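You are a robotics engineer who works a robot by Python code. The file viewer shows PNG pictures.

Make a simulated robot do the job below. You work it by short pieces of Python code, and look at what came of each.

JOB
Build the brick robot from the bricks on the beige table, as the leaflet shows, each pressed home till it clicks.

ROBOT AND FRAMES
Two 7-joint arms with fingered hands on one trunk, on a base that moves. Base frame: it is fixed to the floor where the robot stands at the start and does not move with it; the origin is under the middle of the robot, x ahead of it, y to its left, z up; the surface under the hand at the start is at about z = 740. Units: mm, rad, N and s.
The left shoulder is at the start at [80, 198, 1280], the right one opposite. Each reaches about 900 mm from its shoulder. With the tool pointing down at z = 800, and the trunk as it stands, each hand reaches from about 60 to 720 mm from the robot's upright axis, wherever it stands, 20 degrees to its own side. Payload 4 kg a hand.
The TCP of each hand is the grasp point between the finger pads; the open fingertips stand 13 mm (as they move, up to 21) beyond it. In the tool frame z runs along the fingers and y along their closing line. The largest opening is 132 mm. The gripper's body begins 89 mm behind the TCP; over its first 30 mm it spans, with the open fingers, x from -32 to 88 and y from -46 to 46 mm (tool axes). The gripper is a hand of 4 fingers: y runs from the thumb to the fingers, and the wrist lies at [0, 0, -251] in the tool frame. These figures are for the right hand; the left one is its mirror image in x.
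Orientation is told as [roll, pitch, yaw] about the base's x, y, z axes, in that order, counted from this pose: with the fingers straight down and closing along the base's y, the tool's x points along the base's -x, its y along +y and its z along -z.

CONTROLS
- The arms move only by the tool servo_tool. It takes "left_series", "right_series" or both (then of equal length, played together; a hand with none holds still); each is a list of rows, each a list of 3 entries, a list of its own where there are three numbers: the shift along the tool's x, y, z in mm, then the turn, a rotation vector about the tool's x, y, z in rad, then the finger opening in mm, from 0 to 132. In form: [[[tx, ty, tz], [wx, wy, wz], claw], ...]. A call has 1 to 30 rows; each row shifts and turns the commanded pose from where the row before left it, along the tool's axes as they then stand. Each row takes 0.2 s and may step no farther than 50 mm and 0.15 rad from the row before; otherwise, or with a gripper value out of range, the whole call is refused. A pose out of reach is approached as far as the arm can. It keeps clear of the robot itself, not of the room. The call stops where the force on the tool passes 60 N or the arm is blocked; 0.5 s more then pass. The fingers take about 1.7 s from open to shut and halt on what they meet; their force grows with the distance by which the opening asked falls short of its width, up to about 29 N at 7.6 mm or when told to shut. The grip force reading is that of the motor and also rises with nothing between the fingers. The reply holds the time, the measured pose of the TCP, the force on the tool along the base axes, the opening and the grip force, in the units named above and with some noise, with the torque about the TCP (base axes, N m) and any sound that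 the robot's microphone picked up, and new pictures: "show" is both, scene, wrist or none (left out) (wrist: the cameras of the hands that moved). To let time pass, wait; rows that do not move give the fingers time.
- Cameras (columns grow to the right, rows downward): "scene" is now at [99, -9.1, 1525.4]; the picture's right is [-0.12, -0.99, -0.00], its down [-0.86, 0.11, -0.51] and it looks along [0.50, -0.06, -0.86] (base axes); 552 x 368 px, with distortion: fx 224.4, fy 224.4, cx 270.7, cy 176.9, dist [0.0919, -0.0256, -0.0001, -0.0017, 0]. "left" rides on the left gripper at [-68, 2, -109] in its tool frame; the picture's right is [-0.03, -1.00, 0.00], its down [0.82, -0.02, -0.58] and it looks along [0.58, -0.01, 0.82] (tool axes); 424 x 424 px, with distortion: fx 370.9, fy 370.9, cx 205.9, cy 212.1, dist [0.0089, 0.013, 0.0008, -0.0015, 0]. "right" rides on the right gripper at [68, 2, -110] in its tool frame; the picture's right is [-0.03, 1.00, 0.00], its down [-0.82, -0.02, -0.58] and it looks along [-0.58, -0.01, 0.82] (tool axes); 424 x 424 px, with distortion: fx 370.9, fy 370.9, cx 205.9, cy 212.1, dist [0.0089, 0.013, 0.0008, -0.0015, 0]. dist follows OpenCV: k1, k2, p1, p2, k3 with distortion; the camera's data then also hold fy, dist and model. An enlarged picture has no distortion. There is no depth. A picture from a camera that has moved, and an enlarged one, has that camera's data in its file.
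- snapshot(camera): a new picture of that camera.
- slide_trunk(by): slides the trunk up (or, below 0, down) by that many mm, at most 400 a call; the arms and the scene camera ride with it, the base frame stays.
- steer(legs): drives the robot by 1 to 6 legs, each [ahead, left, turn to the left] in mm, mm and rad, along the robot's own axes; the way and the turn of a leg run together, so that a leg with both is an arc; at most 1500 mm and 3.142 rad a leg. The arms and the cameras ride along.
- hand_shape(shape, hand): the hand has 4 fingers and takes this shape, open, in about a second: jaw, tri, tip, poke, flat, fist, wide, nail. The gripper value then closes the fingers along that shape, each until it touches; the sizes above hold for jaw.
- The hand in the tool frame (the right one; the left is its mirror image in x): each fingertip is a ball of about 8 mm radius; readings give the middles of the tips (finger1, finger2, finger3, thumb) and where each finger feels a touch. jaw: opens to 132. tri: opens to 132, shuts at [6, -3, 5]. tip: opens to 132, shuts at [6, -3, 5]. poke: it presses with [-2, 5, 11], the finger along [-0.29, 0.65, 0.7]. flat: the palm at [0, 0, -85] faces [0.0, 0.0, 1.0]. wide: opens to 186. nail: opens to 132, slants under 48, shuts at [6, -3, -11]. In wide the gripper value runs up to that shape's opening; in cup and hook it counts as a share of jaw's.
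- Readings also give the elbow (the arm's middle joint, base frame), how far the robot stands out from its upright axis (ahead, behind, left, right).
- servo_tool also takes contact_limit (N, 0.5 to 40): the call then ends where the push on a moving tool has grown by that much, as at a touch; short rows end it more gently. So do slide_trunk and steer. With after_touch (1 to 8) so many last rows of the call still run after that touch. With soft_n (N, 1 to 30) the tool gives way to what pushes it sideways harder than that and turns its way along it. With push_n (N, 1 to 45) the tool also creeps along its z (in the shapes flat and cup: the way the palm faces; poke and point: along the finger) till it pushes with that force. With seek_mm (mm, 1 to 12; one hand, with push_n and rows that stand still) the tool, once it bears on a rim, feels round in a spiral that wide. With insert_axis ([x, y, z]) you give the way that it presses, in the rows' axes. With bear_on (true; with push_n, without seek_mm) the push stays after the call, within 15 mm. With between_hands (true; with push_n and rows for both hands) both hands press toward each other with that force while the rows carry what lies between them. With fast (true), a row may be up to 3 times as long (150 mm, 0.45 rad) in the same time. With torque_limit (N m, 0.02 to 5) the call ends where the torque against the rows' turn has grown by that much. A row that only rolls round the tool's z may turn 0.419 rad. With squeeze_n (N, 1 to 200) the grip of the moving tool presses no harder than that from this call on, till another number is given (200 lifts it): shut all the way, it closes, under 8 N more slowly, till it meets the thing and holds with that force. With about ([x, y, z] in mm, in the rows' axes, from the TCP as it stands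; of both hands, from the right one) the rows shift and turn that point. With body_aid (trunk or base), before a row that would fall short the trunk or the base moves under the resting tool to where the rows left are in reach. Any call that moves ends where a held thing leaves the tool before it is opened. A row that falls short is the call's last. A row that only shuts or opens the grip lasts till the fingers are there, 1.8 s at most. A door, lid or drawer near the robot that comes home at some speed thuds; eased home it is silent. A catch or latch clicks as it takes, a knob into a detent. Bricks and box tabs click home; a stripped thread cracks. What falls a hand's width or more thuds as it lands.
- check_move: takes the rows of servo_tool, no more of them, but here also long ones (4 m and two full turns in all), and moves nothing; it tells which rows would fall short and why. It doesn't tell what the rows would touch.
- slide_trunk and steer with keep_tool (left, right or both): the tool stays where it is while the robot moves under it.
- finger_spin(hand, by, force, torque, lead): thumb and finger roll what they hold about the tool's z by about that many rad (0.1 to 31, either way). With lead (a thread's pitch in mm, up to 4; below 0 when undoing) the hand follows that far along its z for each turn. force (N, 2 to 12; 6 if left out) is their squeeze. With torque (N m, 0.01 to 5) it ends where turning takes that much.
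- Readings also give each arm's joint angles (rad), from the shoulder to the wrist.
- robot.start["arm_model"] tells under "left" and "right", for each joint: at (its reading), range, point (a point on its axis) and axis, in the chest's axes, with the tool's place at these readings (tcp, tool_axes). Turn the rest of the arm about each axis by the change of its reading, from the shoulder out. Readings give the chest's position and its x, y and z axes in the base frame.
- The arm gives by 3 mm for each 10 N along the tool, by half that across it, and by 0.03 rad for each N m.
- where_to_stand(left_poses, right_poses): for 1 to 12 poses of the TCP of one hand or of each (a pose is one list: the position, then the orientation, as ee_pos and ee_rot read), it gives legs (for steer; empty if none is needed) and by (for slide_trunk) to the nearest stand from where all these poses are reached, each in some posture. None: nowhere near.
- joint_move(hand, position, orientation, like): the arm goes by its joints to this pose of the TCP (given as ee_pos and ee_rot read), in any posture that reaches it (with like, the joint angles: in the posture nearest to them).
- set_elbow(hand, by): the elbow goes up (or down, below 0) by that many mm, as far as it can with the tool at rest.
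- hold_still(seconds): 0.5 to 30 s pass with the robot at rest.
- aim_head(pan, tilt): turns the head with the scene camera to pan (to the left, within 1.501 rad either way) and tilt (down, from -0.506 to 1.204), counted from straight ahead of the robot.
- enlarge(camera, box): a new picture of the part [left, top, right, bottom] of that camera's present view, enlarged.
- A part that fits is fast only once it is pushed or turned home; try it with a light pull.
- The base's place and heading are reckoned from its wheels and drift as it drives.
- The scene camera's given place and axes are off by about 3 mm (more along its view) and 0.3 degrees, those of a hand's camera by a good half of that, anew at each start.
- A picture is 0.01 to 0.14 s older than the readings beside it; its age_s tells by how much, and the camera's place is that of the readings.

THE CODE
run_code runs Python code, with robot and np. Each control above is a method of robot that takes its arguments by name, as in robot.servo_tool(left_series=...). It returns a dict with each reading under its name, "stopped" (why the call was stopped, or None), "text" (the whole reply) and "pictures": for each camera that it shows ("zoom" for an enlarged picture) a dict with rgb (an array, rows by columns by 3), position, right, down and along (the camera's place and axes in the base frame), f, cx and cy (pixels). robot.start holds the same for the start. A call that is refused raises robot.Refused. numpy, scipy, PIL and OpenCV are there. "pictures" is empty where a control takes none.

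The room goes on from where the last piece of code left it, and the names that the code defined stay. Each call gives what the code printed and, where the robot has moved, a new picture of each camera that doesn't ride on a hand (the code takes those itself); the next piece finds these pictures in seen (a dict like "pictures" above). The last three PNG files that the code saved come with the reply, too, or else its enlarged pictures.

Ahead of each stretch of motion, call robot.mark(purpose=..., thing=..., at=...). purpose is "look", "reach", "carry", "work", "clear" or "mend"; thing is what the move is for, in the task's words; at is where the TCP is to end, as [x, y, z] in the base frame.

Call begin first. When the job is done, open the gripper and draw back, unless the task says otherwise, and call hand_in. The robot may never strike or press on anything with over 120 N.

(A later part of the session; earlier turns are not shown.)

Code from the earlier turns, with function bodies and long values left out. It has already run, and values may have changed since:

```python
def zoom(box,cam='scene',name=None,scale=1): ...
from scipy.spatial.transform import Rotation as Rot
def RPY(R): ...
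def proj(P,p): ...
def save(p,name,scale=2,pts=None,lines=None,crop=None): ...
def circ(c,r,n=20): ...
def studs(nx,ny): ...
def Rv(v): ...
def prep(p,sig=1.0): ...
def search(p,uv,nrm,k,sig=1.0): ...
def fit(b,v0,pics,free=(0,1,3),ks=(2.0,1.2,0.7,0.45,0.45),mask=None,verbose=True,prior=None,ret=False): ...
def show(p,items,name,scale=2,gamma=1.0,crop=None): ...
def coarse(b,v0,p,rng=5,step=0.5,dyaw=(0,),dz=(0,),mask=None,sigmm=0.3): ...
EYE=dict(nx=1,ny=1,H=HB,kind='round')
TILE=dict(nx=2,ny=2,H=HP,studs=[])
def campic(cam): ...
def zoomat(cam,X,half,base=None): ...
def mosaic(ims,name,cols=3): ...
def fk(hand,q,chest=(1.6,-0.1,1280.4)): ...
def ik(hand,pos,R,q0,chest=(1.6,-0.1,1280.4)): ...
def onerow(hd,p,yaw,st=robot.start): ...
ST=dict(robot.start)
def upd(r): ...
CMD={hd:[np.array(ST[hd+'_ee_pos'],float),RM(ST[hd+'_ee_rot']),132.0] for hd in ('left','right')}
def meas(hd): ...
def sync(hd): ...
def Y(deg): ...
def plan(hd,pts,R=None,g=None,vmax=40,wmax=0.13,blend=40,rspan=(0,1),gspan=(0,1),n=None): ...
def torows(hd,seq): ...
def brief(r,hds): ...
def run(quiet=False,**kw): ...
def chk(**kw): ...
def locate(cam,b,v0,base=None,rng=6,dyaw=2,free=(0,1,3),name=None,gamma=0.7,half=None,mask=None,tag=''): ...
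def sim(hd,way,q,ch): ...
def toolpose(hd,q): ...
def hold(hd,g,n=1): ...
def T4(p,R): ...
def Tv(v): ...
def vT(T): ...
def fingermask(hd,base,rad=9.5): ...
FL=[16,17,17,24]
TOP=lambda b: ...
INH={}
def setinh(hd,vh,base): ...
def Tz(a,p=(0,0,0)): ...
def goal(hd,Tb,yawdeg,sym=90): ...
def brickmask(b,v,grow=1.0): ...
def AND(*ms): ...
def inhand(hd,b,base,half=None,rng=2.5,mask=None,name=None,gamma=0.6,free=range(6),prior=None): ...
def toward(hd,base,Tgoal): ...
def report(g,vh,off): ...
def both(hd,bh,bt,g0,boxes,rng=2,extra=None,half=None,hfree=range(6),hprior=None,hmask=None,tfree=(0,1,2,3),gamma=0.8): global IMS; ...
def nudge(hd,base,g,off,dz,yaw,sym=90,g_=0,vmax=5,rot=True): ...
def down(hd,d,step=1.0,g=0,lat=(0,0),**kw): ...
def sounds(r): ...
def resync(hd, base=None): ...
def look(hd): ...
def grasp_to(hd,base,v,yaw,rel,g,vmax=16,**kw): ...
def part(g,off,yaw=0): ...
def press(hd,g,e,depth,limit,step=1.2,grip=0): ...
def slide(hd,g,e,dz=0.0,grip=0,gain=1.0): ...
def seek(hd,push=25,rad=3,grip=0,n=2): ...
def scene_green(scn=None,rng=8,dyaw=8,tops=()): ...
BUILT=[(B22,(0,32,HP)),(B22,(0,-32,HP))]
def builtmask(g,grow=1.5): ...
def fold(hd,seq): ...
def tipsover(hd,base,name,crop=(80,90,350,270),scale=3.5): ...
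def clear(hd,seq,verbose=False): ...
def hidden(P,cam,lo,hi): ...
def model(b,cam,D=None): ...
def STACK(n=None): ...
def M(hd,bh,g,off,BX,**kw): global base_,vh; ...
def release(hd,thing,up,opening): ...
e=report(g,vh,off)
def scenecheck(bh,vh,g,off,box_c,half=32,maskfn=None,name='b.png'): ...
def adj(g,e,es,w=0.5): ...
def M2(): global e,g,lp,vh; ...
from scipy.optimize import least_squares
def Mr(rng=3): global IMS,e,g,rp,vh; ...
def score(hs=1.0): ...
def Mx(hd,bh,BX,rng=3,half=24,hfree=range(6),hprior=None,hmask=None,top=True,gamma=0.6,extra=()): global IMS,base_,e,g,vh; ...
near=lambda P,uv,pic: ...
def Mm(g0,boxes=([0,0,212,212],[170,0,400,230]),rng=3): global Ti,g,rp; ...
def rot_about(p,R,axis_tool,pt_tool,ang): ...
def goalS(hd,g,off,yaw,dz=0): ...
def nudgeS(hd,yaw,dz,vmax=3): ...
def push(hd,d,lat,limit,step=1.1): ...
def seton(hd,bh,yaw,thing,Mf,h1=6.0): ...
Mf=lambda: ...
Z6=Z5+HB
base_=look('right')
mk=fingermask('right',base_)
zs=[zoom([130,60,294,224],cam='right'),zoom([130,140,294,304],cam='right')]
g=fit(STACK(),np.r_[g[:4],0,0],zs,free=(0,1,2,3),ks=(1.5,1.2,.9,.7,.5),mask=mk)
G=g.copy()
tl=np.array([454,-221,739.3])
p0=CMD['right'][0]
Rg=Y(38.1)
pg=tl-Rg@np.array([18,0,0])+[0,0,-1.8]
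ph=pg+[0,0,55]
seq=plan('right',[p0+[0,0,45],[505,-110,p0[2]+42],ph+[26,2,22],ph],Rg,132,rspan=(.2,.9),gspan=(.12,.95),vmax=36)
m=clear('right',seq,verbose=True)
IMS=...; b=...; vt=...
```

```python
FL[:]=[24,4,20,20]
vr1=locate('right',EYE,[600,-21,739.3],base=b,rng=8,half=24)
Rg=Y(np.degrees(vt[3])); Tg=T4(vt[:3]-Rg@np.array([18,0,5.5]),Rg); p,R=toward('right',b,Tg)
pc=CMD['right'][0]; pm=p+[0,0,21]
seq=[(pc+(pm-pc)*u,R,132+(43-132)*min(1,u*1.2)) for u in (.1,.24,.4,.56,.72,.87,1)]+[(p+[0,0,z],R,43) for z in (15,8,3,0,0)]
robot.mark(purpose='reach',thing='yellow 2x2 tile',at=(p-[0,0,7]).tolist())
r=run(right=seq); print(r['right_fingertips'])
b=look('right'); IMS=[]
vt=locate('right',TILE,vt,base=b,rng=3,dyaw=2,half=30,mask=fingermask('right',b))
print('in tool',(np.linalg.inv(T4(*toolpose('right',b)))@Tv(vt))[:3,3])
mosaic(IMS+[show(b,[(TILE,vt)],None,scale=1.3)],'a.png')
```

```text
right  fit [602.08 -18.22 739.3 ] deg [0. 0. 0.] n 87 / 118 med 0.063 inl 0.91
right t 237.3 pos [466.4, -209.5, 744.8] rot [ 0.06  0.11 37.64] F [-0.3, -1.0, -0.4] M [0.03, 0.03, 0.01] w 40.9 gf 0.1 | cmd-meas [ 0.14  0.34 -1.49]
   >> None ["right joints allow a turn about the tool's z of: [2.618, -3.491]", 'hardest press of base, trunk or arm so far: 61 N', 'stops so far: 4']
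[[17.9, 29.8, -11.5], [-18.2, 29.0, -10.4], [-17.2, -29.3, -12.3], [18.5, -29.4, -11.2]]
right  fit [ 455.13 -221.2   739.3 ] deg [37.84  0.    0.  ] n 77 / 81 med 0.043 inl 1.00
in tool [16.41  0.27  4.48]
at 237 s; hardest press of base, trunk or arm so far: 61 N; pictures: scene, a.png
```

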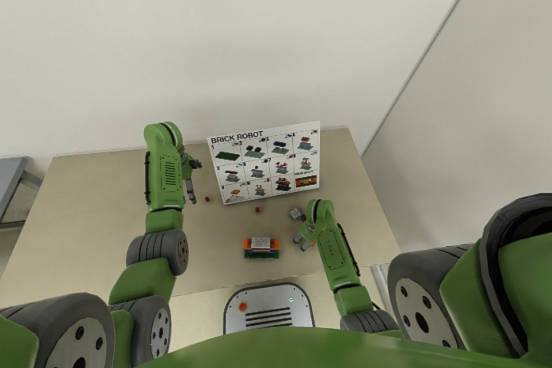

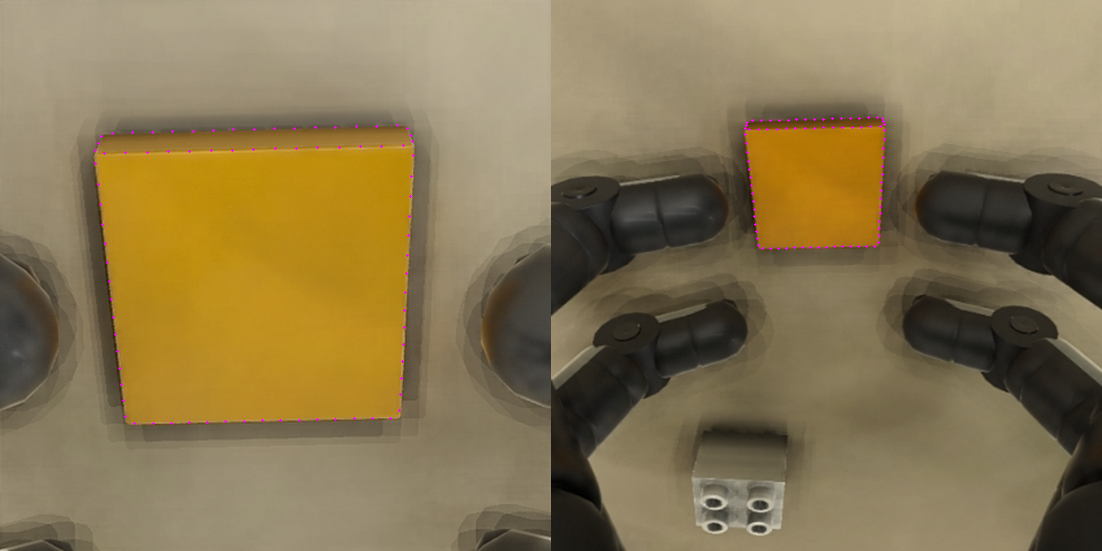

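```python
R=CMD['right'][1]; lat=(R@np.array([16.41-18,0.27,0]))[:2]
r=down('right',9,step=1.3,g=43,lat=lat,contact_limit=3)
b=look('right'); IMS=[]
vt=locate('right',TILE,vt,base=b,rng=3,dyaw=2,half=30,mask=fingermask('right',b),free=(0,1,2,3))
print('in tool',(np.linalg.inv(T4(*toolpose('right',b)))@Tv(vt))[:3,3], r['right_fingertips'], r.get('right_touch'))
```

```text
right t 239.3 pos [468.3, -208.1, 736.8] rot [ 0.06  0.11 37.64] F [-1.0, -0.8, 1.8] M [0.04, -0.01, -0.03] w 42.2 gf 0.1 | cmd-meas [-0.67  0.13 -2.49]
   >> stopped in row 7 (right hand): the force on the tool changed by as much as was asked; the commanded pose now lies on the row's line, as far along as the tool got ['right_touch: [[17.7, 24.9, -2.9], [-18.9, 25.1, -3.2], [-18.7, -25.0, -3.7], -]', "right joints allow a turn about the tool's z of: [2.443, -3.491]", 'hardest press of base, trunk or arm so far: 61 N', 'stops so far: 4', "stopped in row 7 (right hand): the force on the tool changed by as much as was asked; the commanded pose now lies on the row's line, as far along as the tool got"]
right  fit [ 453.4  -220.07  740.14] deg [37.95  0.    0.  ] n 79 / 81 med 0.046 inl 1.00
in tool [18.27  0.38 -2.57] [[17.9, 29.8, -11.5], [-18.2, 29.7, -10.8], [-17.2, -29.3, -12.3], [18.5, -29.4, -11.2]] [[17.7, 24.9, -2.9], [-18.9, 25.1, -3.2], [-18.7, -25.0, -3.7], None]
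at 239 s; hardest press of base, trunk or arm so far: 61 N; pictures: scene, 798_zoom.png
```

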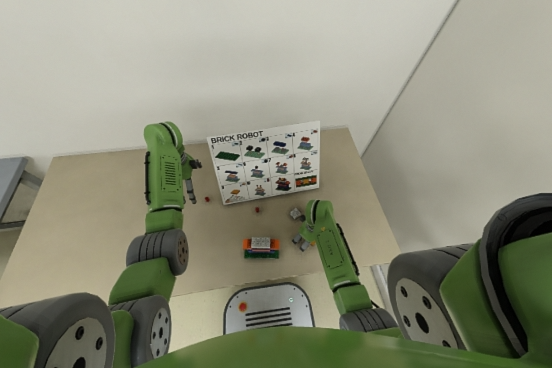

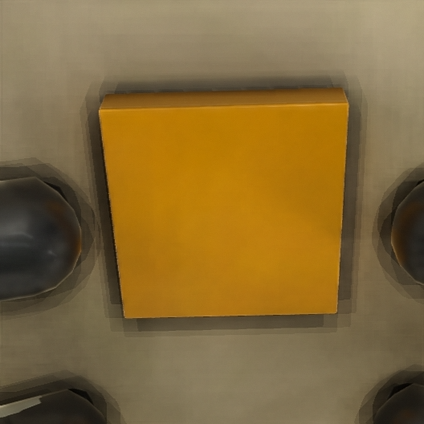

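```python
r=run(right=hold('right',0,4),push_n=3,squeeze_n=14)
print(r['right_fingertips'], r.get('right_touch'))
b=look('right'); IMS=[]
vt=locate('right',TILE,vt,base=b,rng=3,dyaw=3,half=30,mask=fingermask('right',b),free=range(6))
print('in tool',(np.linalg.inv(T4(*toolpose('right',b)))@Tv(vt))[:3,3])
mosaic(IMS+[show(b,[(TILE,vt)],None,scale=1.3)],'a.png')
```

```text
right t 241.4 pos [468.3, -208.5, 736.7] rot [-0.06  0.11 37.64] F [0.7, -1.0, 3.8] M [-0.06, 0.04, 0.05] w 14.0 gf 14.0 | cmd-meas [0.  0.4 0.1]
   >> None ['right_touch: [[17.6, 15.5, -8.7], -, -, [19.5, -16.1, -8.4]]', "right joints allow a turn about the tool's z of: [2.443, -3.491]", 'hardest press of base, trunk or arm so far: 61 N', 'stops so far: 4']
[[17.7, 20.3, -11.9], [-17.8, 5.9, -11.4], [-17.6, -4.9, -12.1], [18.8, -21.2, -10.6]] [[17.6, 15.5, -8.7], None, None, [19.5, -16.1, -8.4]]
right  fit [ 451.48 -219.77  739.4 ] deg [37.72 -0.44 -0.02] n 59 / 81 med 0.033 inl 0.98
in tool [18.47  1.5  -2.97]
at 241 s; hardest press of base, trunk or arm so far: 61 N; pictures: scene, a.png
```

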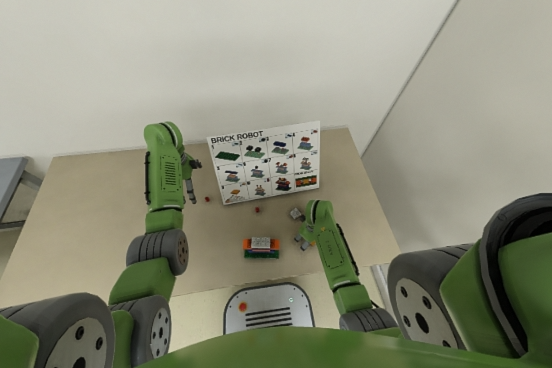

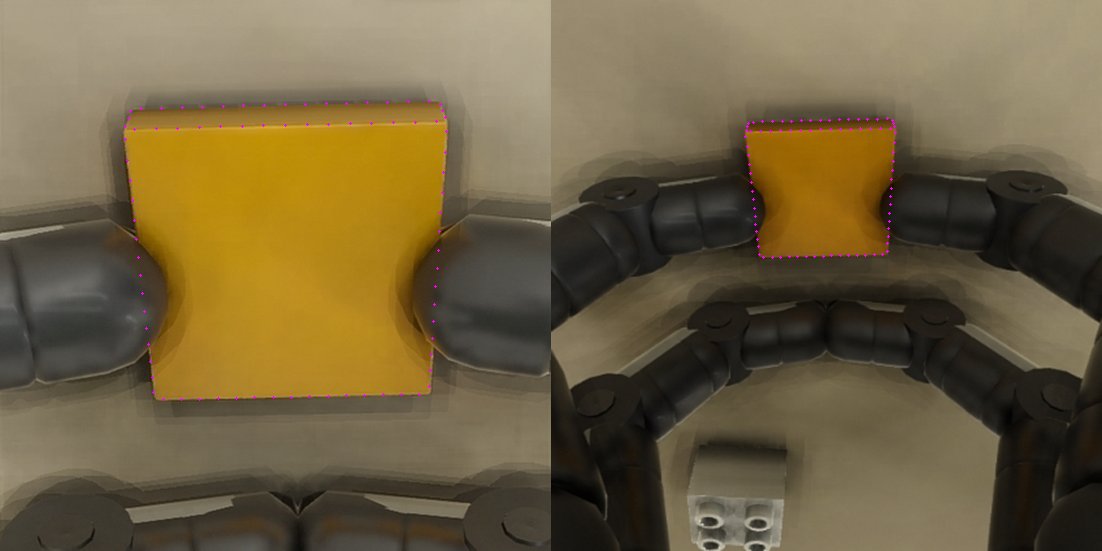

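```python
setinh('right',vt,b)
p,R,_=CMD['right']
robot.mark(purpose='carry',thing='yellow 2x2 tile',at=[440,-5,860])
r=run(right=[(p+[0,0,4],R,0),(p+[0,0,11],R,0),(p+[1,0,19],R,0)])
print(r['right_fingertips'], r.get('right_touch'))
b=look('right'); IMS=[]
vh=inhand('right',TILE,b,half=26,mask=fingermask('right',b),gamma=0.8)
mosaic(IMS+[show(b,[(TILE,vh)],None,scale=1.3)],'a.png')
```

```text
right t 242.5 pos [470.0, -208.4, 755.7] rot [-0.06  0.11 37.64] F [0.2, 0.2, -0.3] M [-0.01, 0.0, 0.02] w 10.5 gf 14.0 | cmd-meas [-0.7 -0.1  0. ]
   >> None ['right_touch: [[19.2, 16.3, -4.1], -, -, [19.0, -16.4, -3.8]]', "right joints allow a turn about the tool's z of: [2.618, -3.491]", 'hardest press of base, trunk or arm so far: 61 N', 'stops so far: 4']
[[17.9, 21.0, -10.9], [-18.2, 6.2, -11.1], [-18.4, -4.6, -11.7], [18.8, -20.5, -9.7]] [[19.2, 16.3, -4.1], None, None, [19.0, -16.4, -3.8]]
held fit [ 451.38 -219.85  756.12] deg [36.46  0.98 -3.34] n 119 / 162 med 0.023 inl 0.97
   in tool [20.3   1.95 -1.39]
at 243 s; hardest press of base, trunk or arm so far: 61 N; pictures: scene, a.png
```

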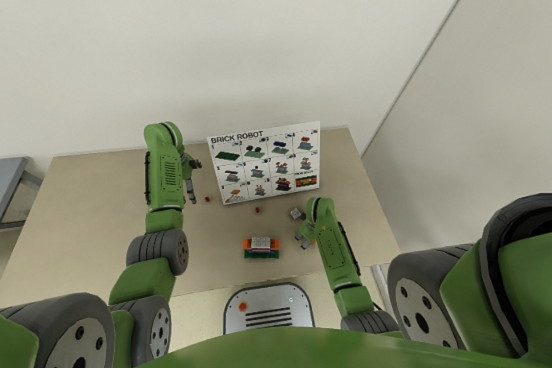

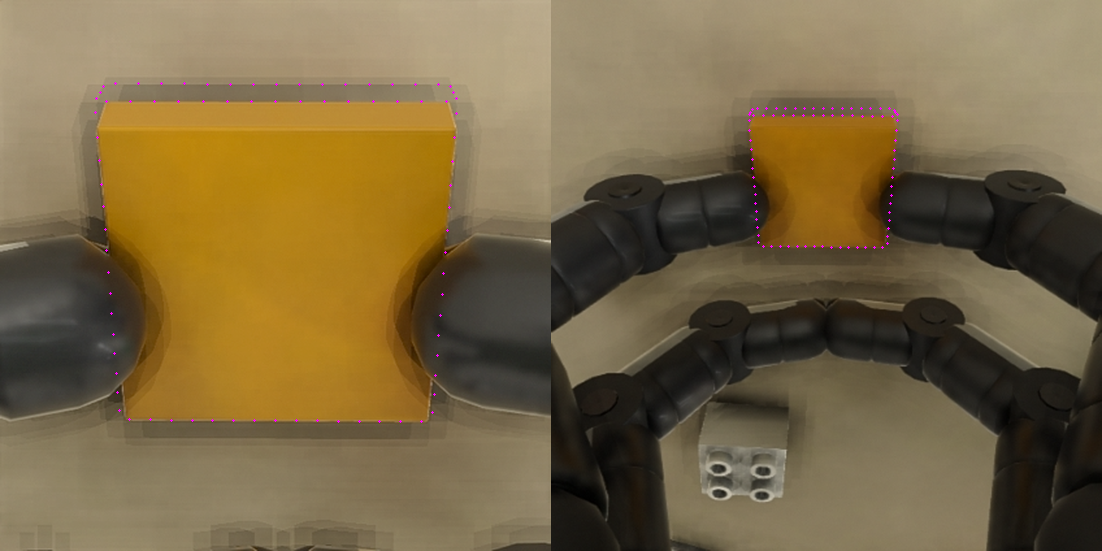

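```python
zt=zoomat('right',vh[:3]+[0,0,6.4],24,b); save(zt,'a.png',scale=2)
```

```text
at 243 s; hardest press of base, trunk or arm so far: 61 N; pictures: a.png
```

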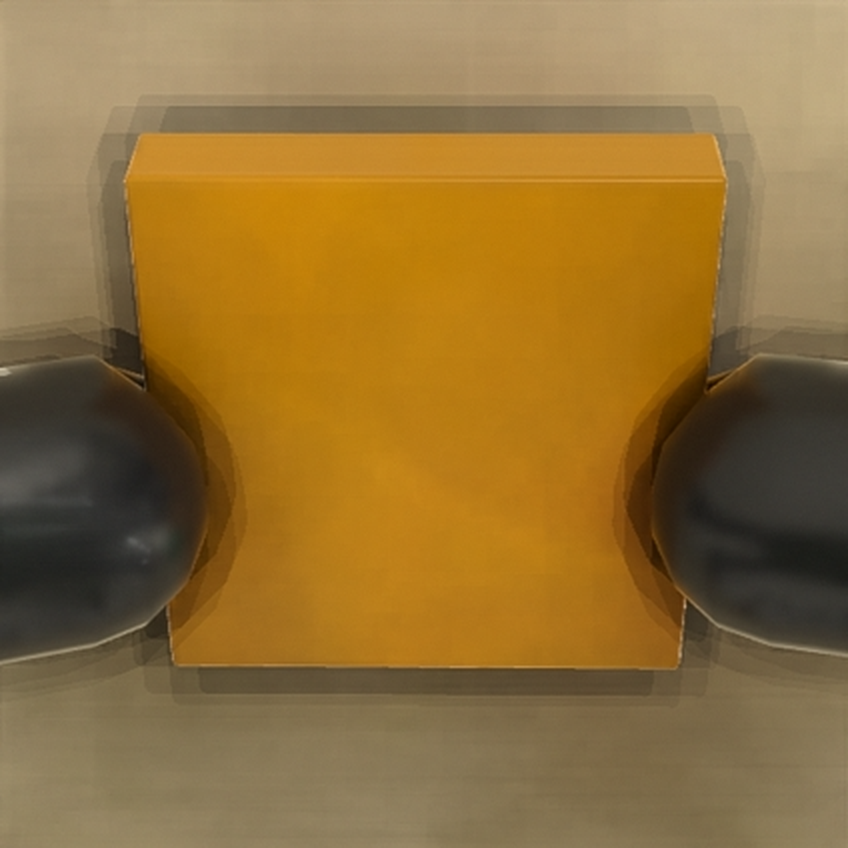

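```python
uv=np.array([(140,133),(716,134),(126,181),(727,182),(173,666),(681,668)])/2-0.25
a=15.8
# tile frame yaw~37: camera side is -x ; picture right = tool +y = tile +y
Pc=np.array([(-a,-a,0),(-a,a,0),(-a,-a,6.4),(-a,a,6.4),(a,-a,6.4),(a,a,6.4)])
s=least_squares(lambda v:(proj(Pc@Rv(v).T+v[:3],zt)-uv).ravel(),vt+[0,0,17,0,0,0]); v=s.x; print(v[:3],np.degrees(v[3:]),np.abs(s.fun).max())
mk=fingermask('right',b)
vh=fit(TILE,v,[zt],free=range(6),ks=(.5,.4,.3),mask=mk); setinh('right',vh,b); print(INH['right'])
show(zt,[(TILE,vh)],'a.png',scale=2)
```

```text
[ 452.38 -219.01  754.85] [36.64  0.95  4.61] 1.034257303131426
fit [ 452.36 -219.17  755.1 ] deg [36.35  0.53  4.96] n 56 / 81 med 0.026 inl 0.98
[[-1.   -0.03 -0.08 19.11]
 [-0.02  1.   -0.02  1.9 ]
 [ 0.09 -0.01 -1.   -0.36]
 [ 0.    0.    0.    1.  ]]
at 243 s; hardest press of base, trunk or arm so far: 61 N; pictures: a.png
```

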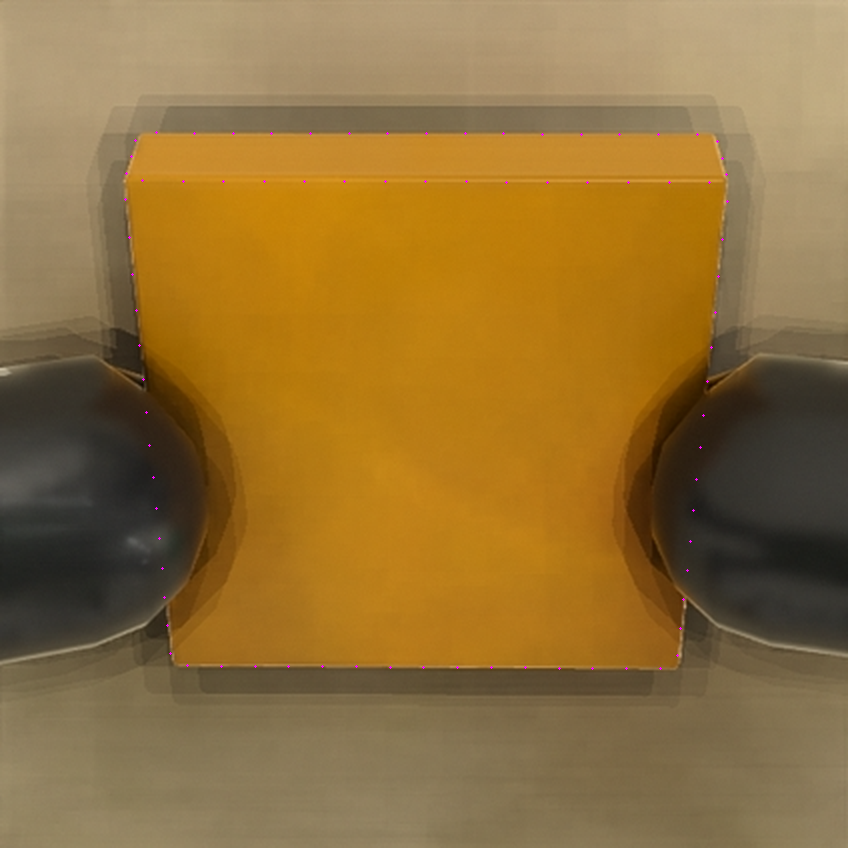

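```python
off=(0,0,Z6); YT=np.radians(90)
p,R=toward('right',b,goalS('right',G,off,YT,12)); print(p,np.degrees(RPY(R)))
pc=CMD['right'][0]
seq=plan('right',[[508,-196,815],[500,-120,p[2]+24],p+[4,-14,18],p],R,0,vmax=34,blend=35,rspan=(.1,.8))
m=clear('right',seq,verbose=True)
if m>28 and chk(right=seq):
    robot.mark(purpose='carry',thing='yellow 2x2 tile',at=(p-[0,0,12]).tolist())
    r=run(right=seq+[seq[-1]]*2); print(r['right_fingertips'], r.get('right_touch'))
    b=look('right'); save(b,'a.png',scale=2)
```

```text
[445.29  -3.59 863.31] [-0.74 -4.96 83.08]
    [ 476.41 -206.2   766.6 ] [ -14.5  -200.77] e0 m38
    [ 490.58 -201.53  788.41] [ -13.58 -201.85] e0 m39
    [ 503.32 -189.73  816.2 ] [ -14.67 -204.61] e0 m40
    [ 505.11 -168.51  841.16] [ -18.14 -211.02] e0 m41
    [ 502.58 -144.62  863.84] [ -21.07 -218.93] e0 m44
    [ 496.45 -117.5   881.16] [ -21.87 -228.35] e0 m48
    [483.92 -87.52 885.4 ] [ -19.61 -239.13] e0 m56
    [469.27 -57.95 883.67] [ -14.54 -249.18] e0 m64
    [454.86 -28.41 880.65] [  -5.38 -257.49] e0 m74
    [447.19 -10.25 871.87] [   2.32 -260.02] e0 m80
    [445.29  -3.59 863.31] [   6.01 -259.66] e0 m82
right trunk margin 38 fold 376 ik err 0 q end [-0.71 -0.61  0.89  1.47  2.49  2.06  0.15]
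check: every row is in reach
right t 245.3 pos [444.1, -4.8, 862.3] rot [-0.86 -5.16 82.85] F [-0.2, 0.3, -0.5] M [0.02, 0.0, 0.0] w 10.5 gf 14.5 | cmd-meas [1.19 1.21 1.01]
   >> None ['right_touch: [[20.0, 16.3, -4.9], -, -, [20.1, -16.3, -3.2]]', "right joints allow a turn about the tool's z of: [2.967, -3.316]", 'hardest press of base, trunk or arm so far: 61 N', 'stops so far: 4']
[[17.9, 21.0, -10.9], [-18.2, 6.2, -11.1], [-18.4, -4.6, -11.7], [18.8, -20.5, -9.7]] [[20.0, 16.3, -4.9], None, None, [20.1, -16.3, -3.2]]
at 245 s; hardest press of base, trunk or arm so far: 61 N; pictures: scene, a.png
```

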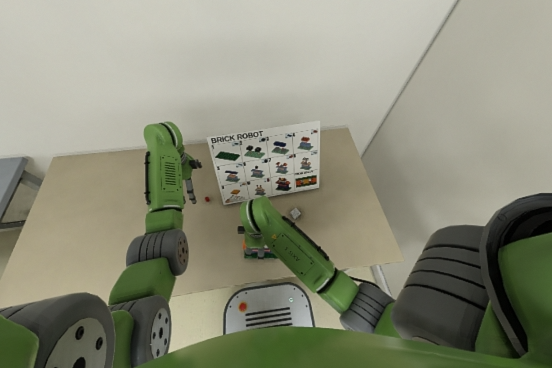

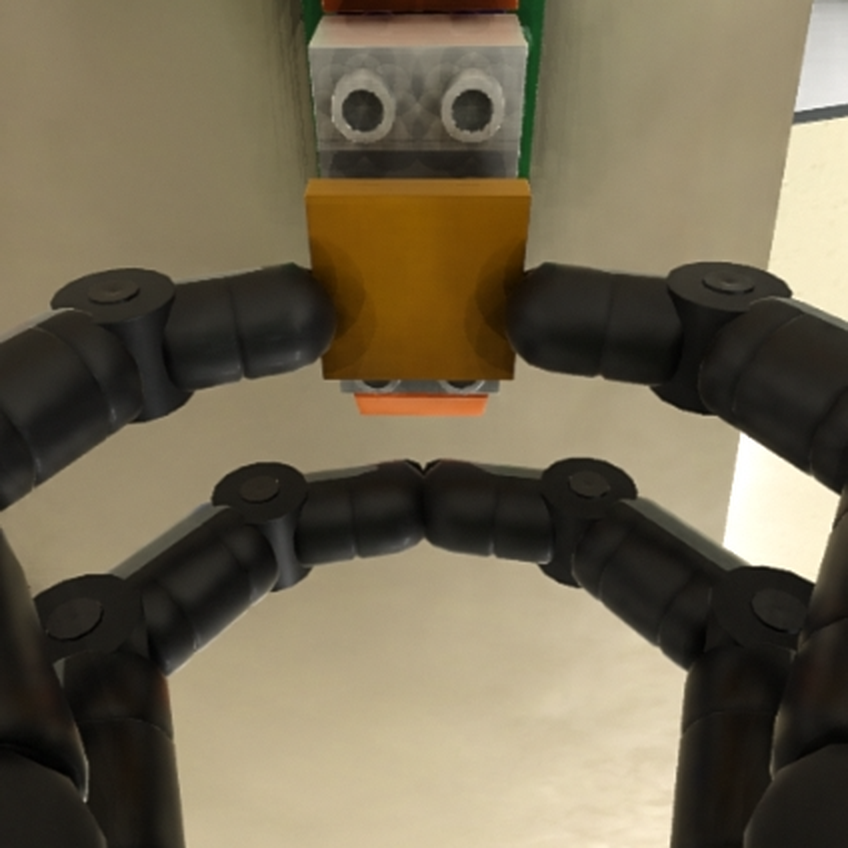

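```python
BXt=[[140,0,280,140],[140,90,280,230]]
def Mt(): Mx('right',TILE,BXt,rng=2.5,half=24,hmask=lambda b:fingermask('right',b),top=False,gamma=0.7)
Mt()
```

```text
held fit [441.24 -22.64 859.24] deg [81.86  0.47 -0.66] n 126 / 162 med 0.019 inl 1.00
   in tool [18.92  1.81  0.12]
stack fit [440.84 -21.66 739.06] deg [-8.12 -0.06  0.29] n 213 / 1786 med 0.051 inl 0.86
ERR xyz yaw roll pitch [-0.07 -1.04 11.38 -0.02  0.18 -0.72]
at 245 s; hardest press of base, trunk or arm so far: 61 N; pictures: a.png
```

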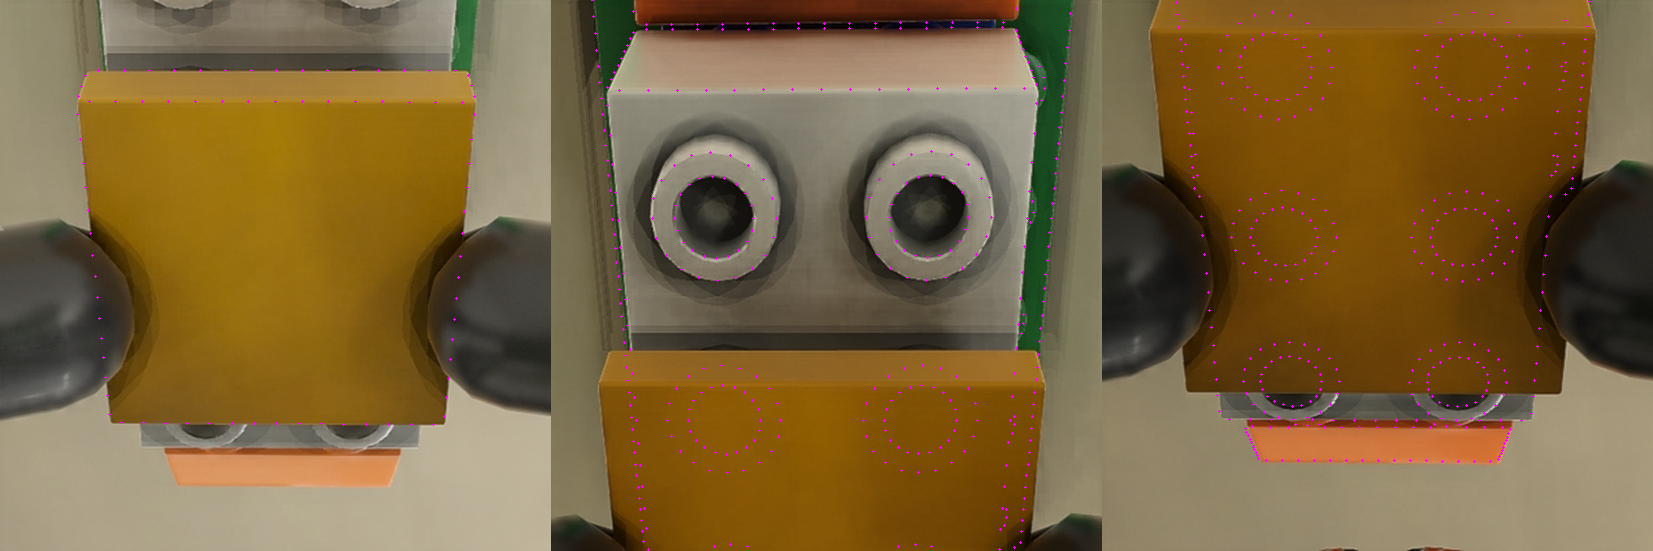

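```python
p,R,_=CMD['right']; q=p-Rv(g)@np.r_[e[:2],e[2]-5.8]-[0.3,0,0]
r=run(right=plan('right',[q],R,0,vmax=4)); Mt()
```

```text
right t 246.2 pos [445.5, -3.0, 857.7] rot [-0.86 -5.16 82.85] F [0.1, 0.2, -0.6] M [-0.01, 0.01, -0.02] w 10.5 gf 14.2 | cmd-meas [-0.33  0.43  0.02]
   >> None ['right_touch: [[19.8, 15.8, -3.9], -, -, [20.1, -15.8, -3.0]]', "right joints allow a turn about the tool's z of: [2.793, -3.316]", 'hardest press of base, trunk or arm so far: 61 N', 'stops so far: 4']
held fit [440.61 -22.67 855.62] deg [81.74  0.6  -0.74] n 125 / 162 med 0.021 inl 1.00
   in tool [18.93  1.81  0.1 ]
stack fit [439.89 -22.3  740.44] deg [-8.26  0.01  0.32] n 188 / 1626 med 0.053 inl 0.92
ERR xyz yaw roll pitch [ 0.13 -0.24  6.38 -0.    0.28 -0.73]
at 246 s; hardest press of base, trunk or arm so far: 61 N; pictures: scene, a.png
```

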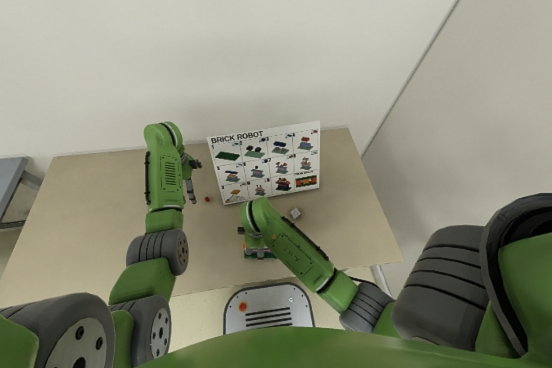

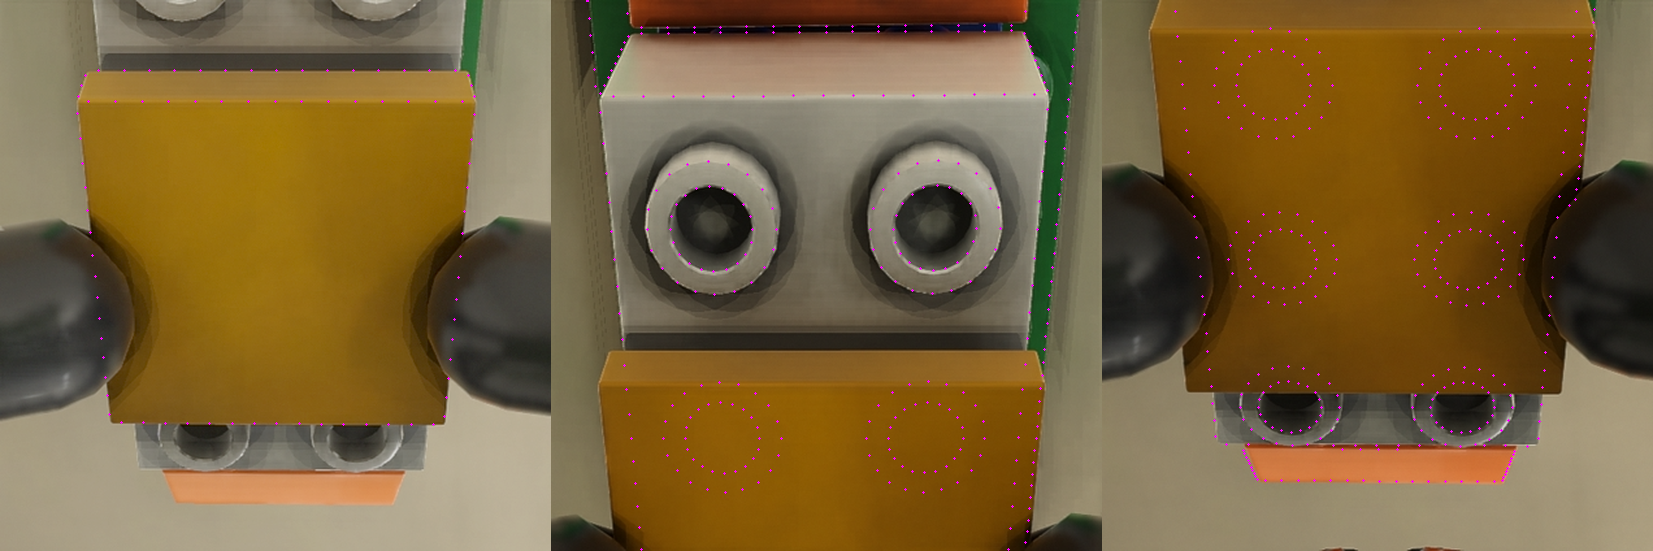

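```python
robot.mark(purpose='work',thing='yellow 2x2 tile',at=(np.array(ST['right_ee_pos'])-[0,0,e[2]]).tolist())
r=down('right',e[2]-1.0,step=1.1,lat=-(Rv(g)@np.r_[e[:2],0])[:2]*0.7-[0.25,0],contact_limit=7); Mt()
```

```text
right t 247.5 pos [444.9, -2.3, 854.1] rot [-0.86 -5.16 82.85] F [0.1, -0.6, 4.7] M [-0.11, 0.06, -0.06] w 10.6 gf 13.9 | cmd-meas [-0.04 -0.09 -1.76]
   >> None ['right_touch: [[16.5, 15.9, -4.2], -, -, [15.6, -15.4, -3.8]]', "right joints allow a turn about the tool's z of: [2.793, -3.316]", 'hardest press of base, trunk or arm so far: 61 N', 'stops so far: 4']
held fit [441.1  -20.81 852.34] deg [83.92 -1.5   2.89] n 120 / 162 med 0.032 inl 0.98
   in tool [18.37  2.13 -0.43]
stack fit [440.47 -20.88 740.02] deg [-7.36  0.07  0.29] n 202 / 1598 med 0.054 inl 0.93
ERR xyz yaw roll pitch [ 0.05  0.29  3.53  1.27 -1.8   2.96]
at 247 s; hardest press of base, trunk or arm so far: 61 N; pictures: scene, a.png
```

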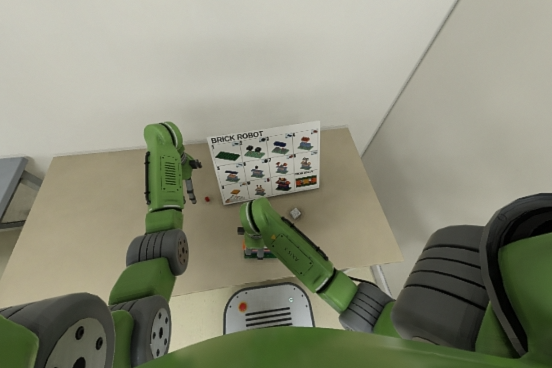

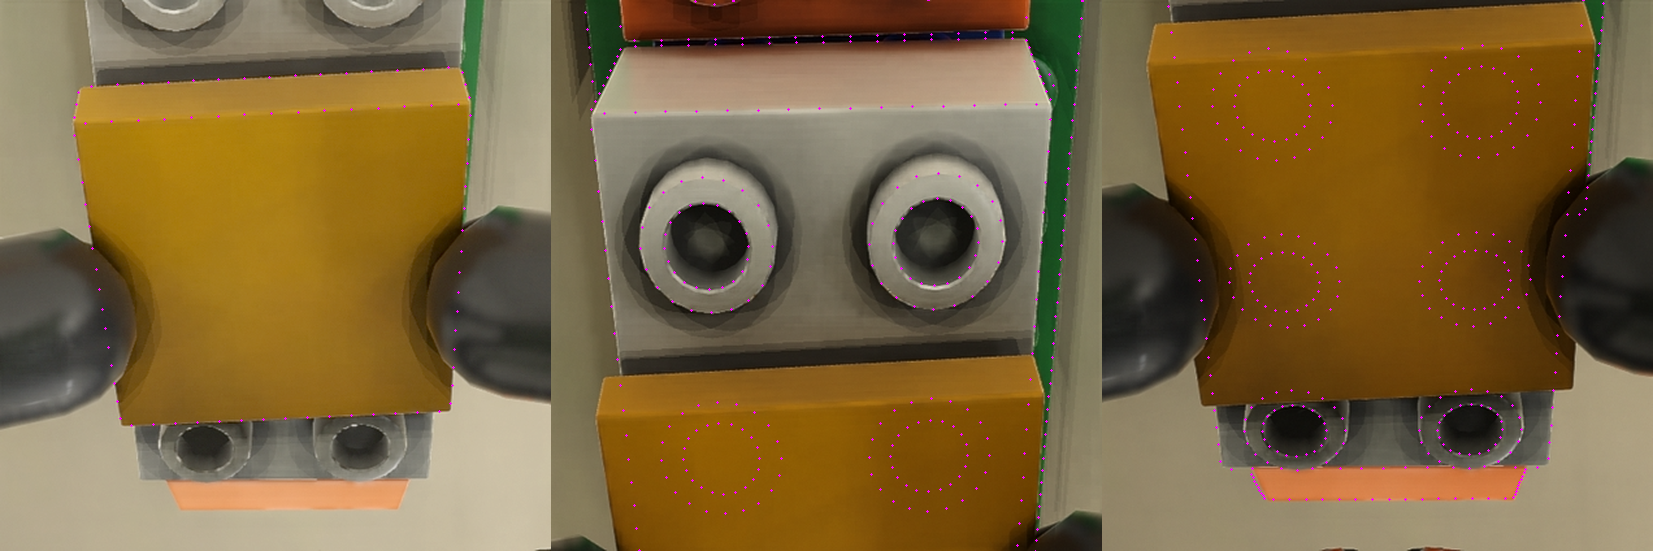

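```python
print(ST['right_fingertips'])
def twist(hd,deg,lat=(0,0),dz=0,n=2,grip=0,**kw):
    p,R,_=CMD[hd]; c=p+R@INH[hd][:3,3]; seq=[]
    for u in np.arange(1,n+1)/n:
        Q=Rot.from_euler('z',np.radians(deg)*u).as_matrix(); seq.append((c+Q@(p-c)+np.r_[lat,dz]*u,Q@R,grip))
    return run(**{hd:seq},**kw)
r=twist('right',-1.6,lat=(-0.1,-0.5),dz=-0.6,n=3); print(r['right_fingertips']); Mt()
```

```text
[[18.7, 20.6, -9.2], [-18.2, 6.2, -11.1], [-18.4, -4.6, -11.7], [17.4, -19.9, -10.0]]
right t 248.2 pos [445.2, -3.4, 853.3] rot [-0.74 -5.1  81.65] F [-0.2, -0.9, 4.9] M [-0.07, 0.07, 0.03] w 11.0 gf 14.0 | cmd-meas [ 0.06  0.38 -1.56]
   >> None ['right_touch: [[16.7, 16.3, -3.6], -, -, [14.9, -15.1, -4.2]]', "right joints allow a turn about the tool's z of: [2.793, -3.316]", 'hardest press of base, trunk or arm so far: 61 N', 'stops so far: 4']
[[18.7, 20.6, -9.2], [-18.2, 6.2, -11.1], [-18.4, -4.6, -11.7], [17.4, -19.9, -10.0]]
held fit [440.43 -21.43 850.56] deg [82.71 -1.87  2.49] n 124 / 162 med 0.022 inl 1.00
   in tool [18.34  2.14 -0.44]
stack fit [439.9  -21.36 738.88] deg [-7.5   0.09  0.28] n 210 / 1618 med 0.058 inl 0.93
ERR xyz yaw roll pitch [-0.01  0.18  2.88  0.2  -2.15  2.59]
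at 248 s; hardest press of base, trunk or arm so far: 61 N; pictures: scene, a.png
```

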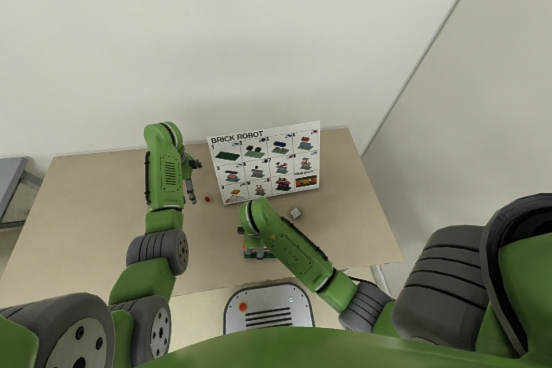

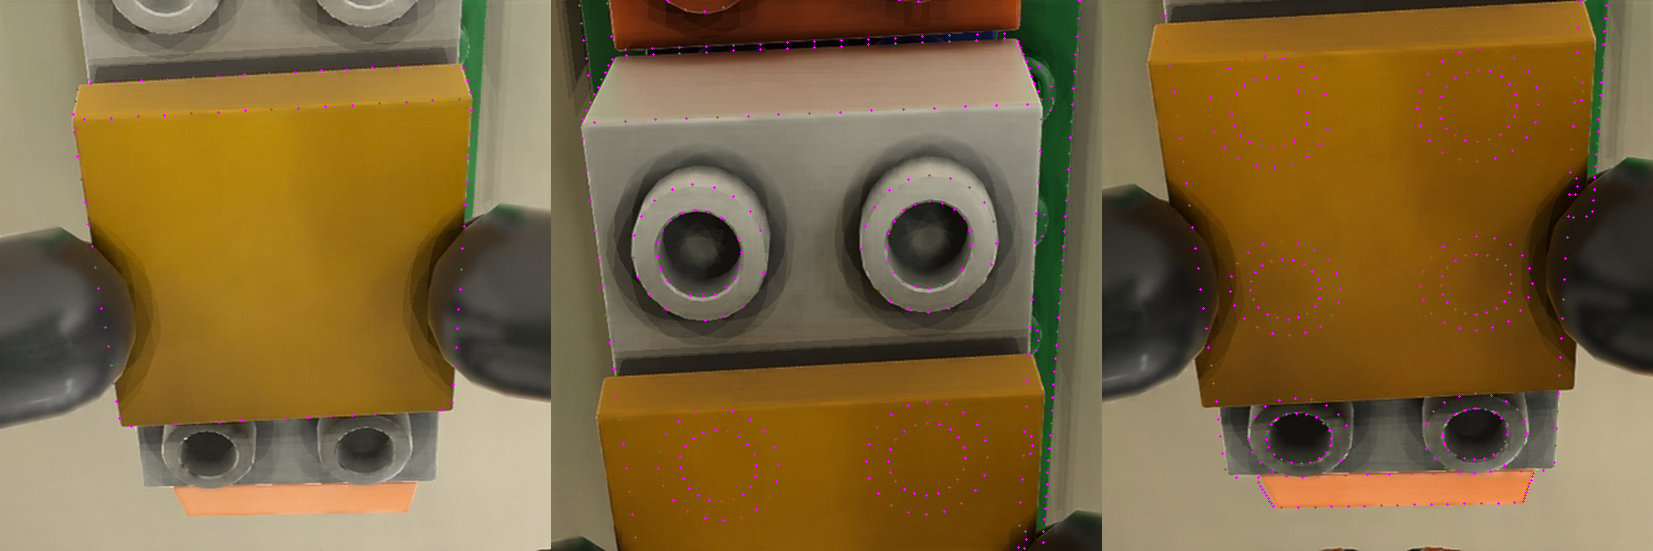

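```python
p,R,_=CMD['right']; n=8
r=run(right=[(p+np.array([-0.4,-0.3,-8.0])*(i+1)/n,R,0) for i in range(n)],contact_limit=22,squeeze_n=200)
print(r['right_fingertips'],r.get('heard')); Mt()
```

```text
right t 250.3 pos [445.9, -2.1, 849.5] rot [-0.97 -5.1  81.25] F [-1.0, -2.6, 15.1] M [-0.2, 0.18, -0.15] w 14.4 gf 29.6 | cmd-meas [-1.04 -1.22 -5.76]
   >> None ['right_touch: [[15.3, 17.2, -3.2], -, -, [12.7, -14.7, -4.2]]', "right joints allow a turn about the tool's z of: [2.793, -3.316]", 'hardest press of base, trunk or arm so far: 61 N', 'stops so far: 4']
[[17.6, 22.7, -11.0], [-17.8, 6.2, -12.4], [-18.1, -3.7, -13.0], [17.4, -19.9, -10.0]] None
held fit [439.75 -21.95 849.8 ] deg [83.18 -2.09  1.35] n 124 / 162 med 0.021 inl 0.99
   in tool [17.99  2.43 -1.09]
stack fit [439.11 -22.14 740.63] deg [-7.34 -0.04  0.28] n 228 / 1606 med 0.045 inl 0.90
ERR xyz yaw roll pitch [ 0.07  0.2   0.38  0.52 -2.38  1.32]
at 250 s; hardest press of base, trunk or arm so far: 61 N; pictures: scene, a.png
```

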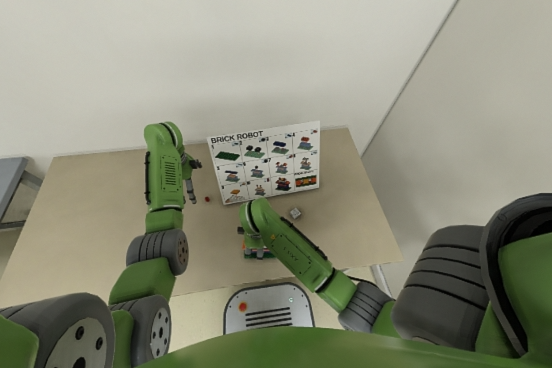

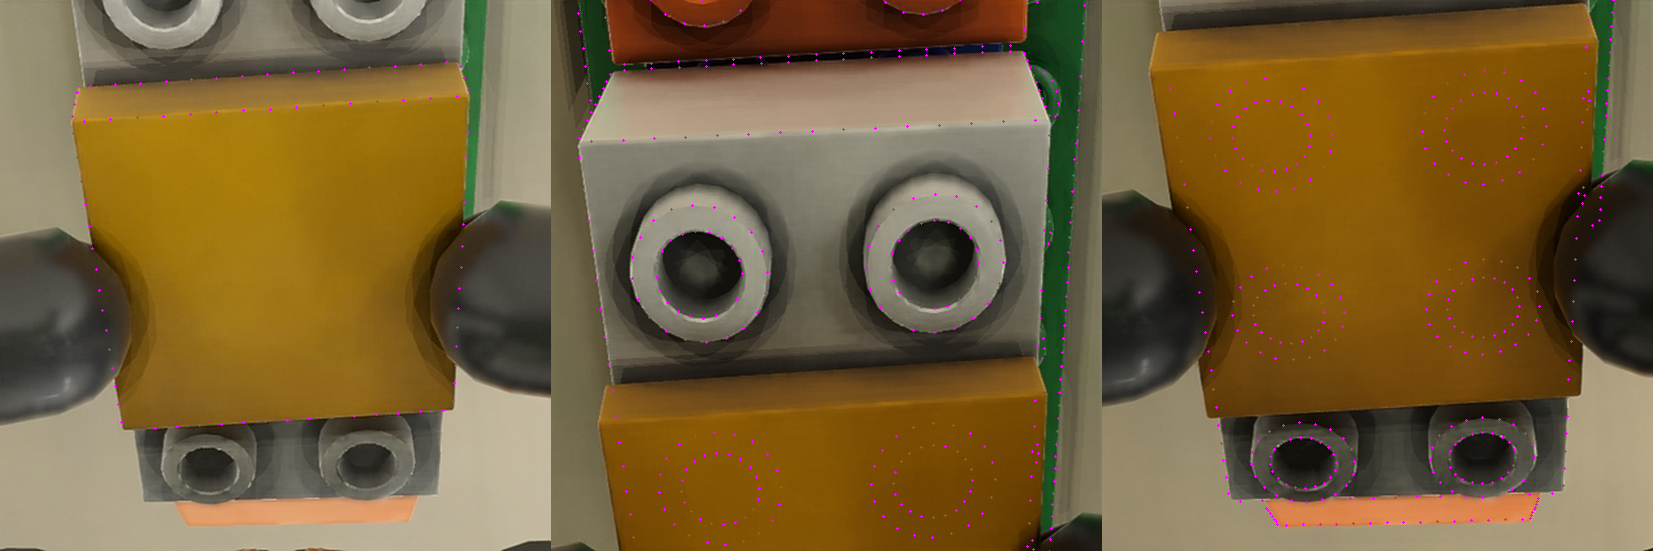

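```python
r=push('right',3.2,(-0.2,-0.6),12,step=0.9)
print(r['right_fingertips'],r.get('heard')); Mt()
```

```text
right t 251.5 pos [446.3, -2.1, 848.0] rot [-0.86 -4.87 81.88] F [-1.7, -0.8, 17.9] M [-0.37, 0.09, 0.03] w 15.0 gf 29.0 | cmd-meas [-1.64 -1.82 -7.46]
   >> None ['right_touch: [[21.8, 15.8, -5.4], -, -, [24.4, -15.3, -4.9]]', "right joints allow a turn about the tool's z of: [2.793, -3.316]", 'heard: click', 'hardest press of base, trunk or arm so far: 61 N', 'stops so far: 4']
[[18.1, 20.9, -11.2], [-17.8, 6.2, -12.4], [-18.1, -3.7, -13.0], [19.8, -20.3, -9.7]] click
held fit [440.32 -22.13 849.26] deg [80.29  0.22  0.74] n 122 / 162 med 0.021 inl 0.99
   in tool [19.38  2.28 -2.46]
stack fit [439.56 -22.31 740.88] deg [-8.72 -0.04  0.37] n 204 / 1564 med 0.058 inl 0.89
ERR xyz yaw roll pitch [ 0.01  0.22 -0.42 -1.   -0.15  0.69]
at 252 s; hardest press of base, trunk or arm so far: 61 N; pictures: scene, a.png
```

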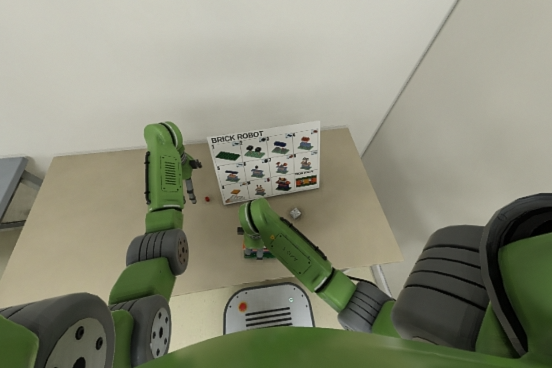

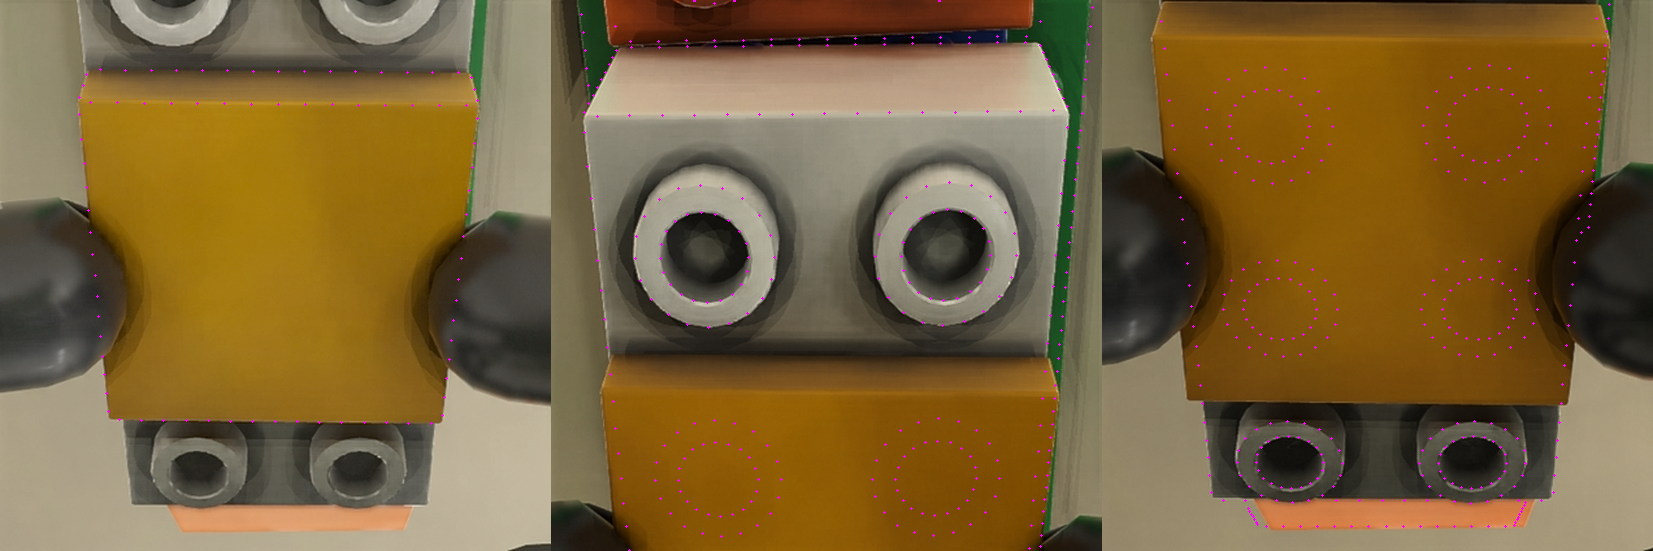

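```python
BUILT.append((TILE,(0,0,Z6)))
robot.mark(purpose='clear',thing='yellow 2x2 tile',at=[446,-2,900])
p,R,_=CMD['right']; q=p+[1.2,1.3,7.2]
r=run(right=[((p+q)/2,R,0),(q,R,0),(q+[0,0,.5],R,46),(q+[0,0,1.5],R,46)])
print(r.get('right_touch'),r['right_fingertips'],r['right_contact_force'])
base_=look('right'); IMS=[]
mk=fingermask('right',base_)
zs=[zoom([140,0,280,140],cam='right'),zoom([140,90,280,230],cam='right')]
g=coarse(STACK(),np.r_[g[:4],0,0],base_,rng=3,step=0.4,dz=(-1,0,1),dyaw=np.radians([-1,0,1,2]),mask=mk)
g=fit(STACK(),g,zs,free=(0,1,2,3),ks=(1.2,.9,.7,.5),mask=mk)
for z in zs: IMS.append(show(z,[(STACK(),g)],None,scale=1.3))
IMS.append(show(base_,[],None,scale=1.3)); mosaic(IMS,'a.png')
```

```text
right t 253.6 pos [445.9, -3.1, 849.4] rot [-0.8  -4.98 81.65] F [1.1, 0.1, 0.3] M [-0.04, 0.05, 0.01] w 47.6 gf 0.0 | cmd-meas [-0.04  0.48 -0.16]
   >> None ["right joints allow a turn about the tool's z of: [2.793, -3.316]", 'hardest press of base, trunk or arm so far: 61 N', 'stops so far: 4']
None [[17.9, 30.9, -10.2], [-18.0, 31.1, -10.9], [-17.7, -30.2, -10.5], [17.5, -30.4, -10.7]] [1.1, 0.1, 0.3]
fit [441.74 -21.16 740.49] deg [-8.4  0.   0. ] n 338 / 1300 med 0.072 inl 0.83
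at 254 s; hardest press of base, trunk or arm so far: 61 N; pictures: scene, a.png
```

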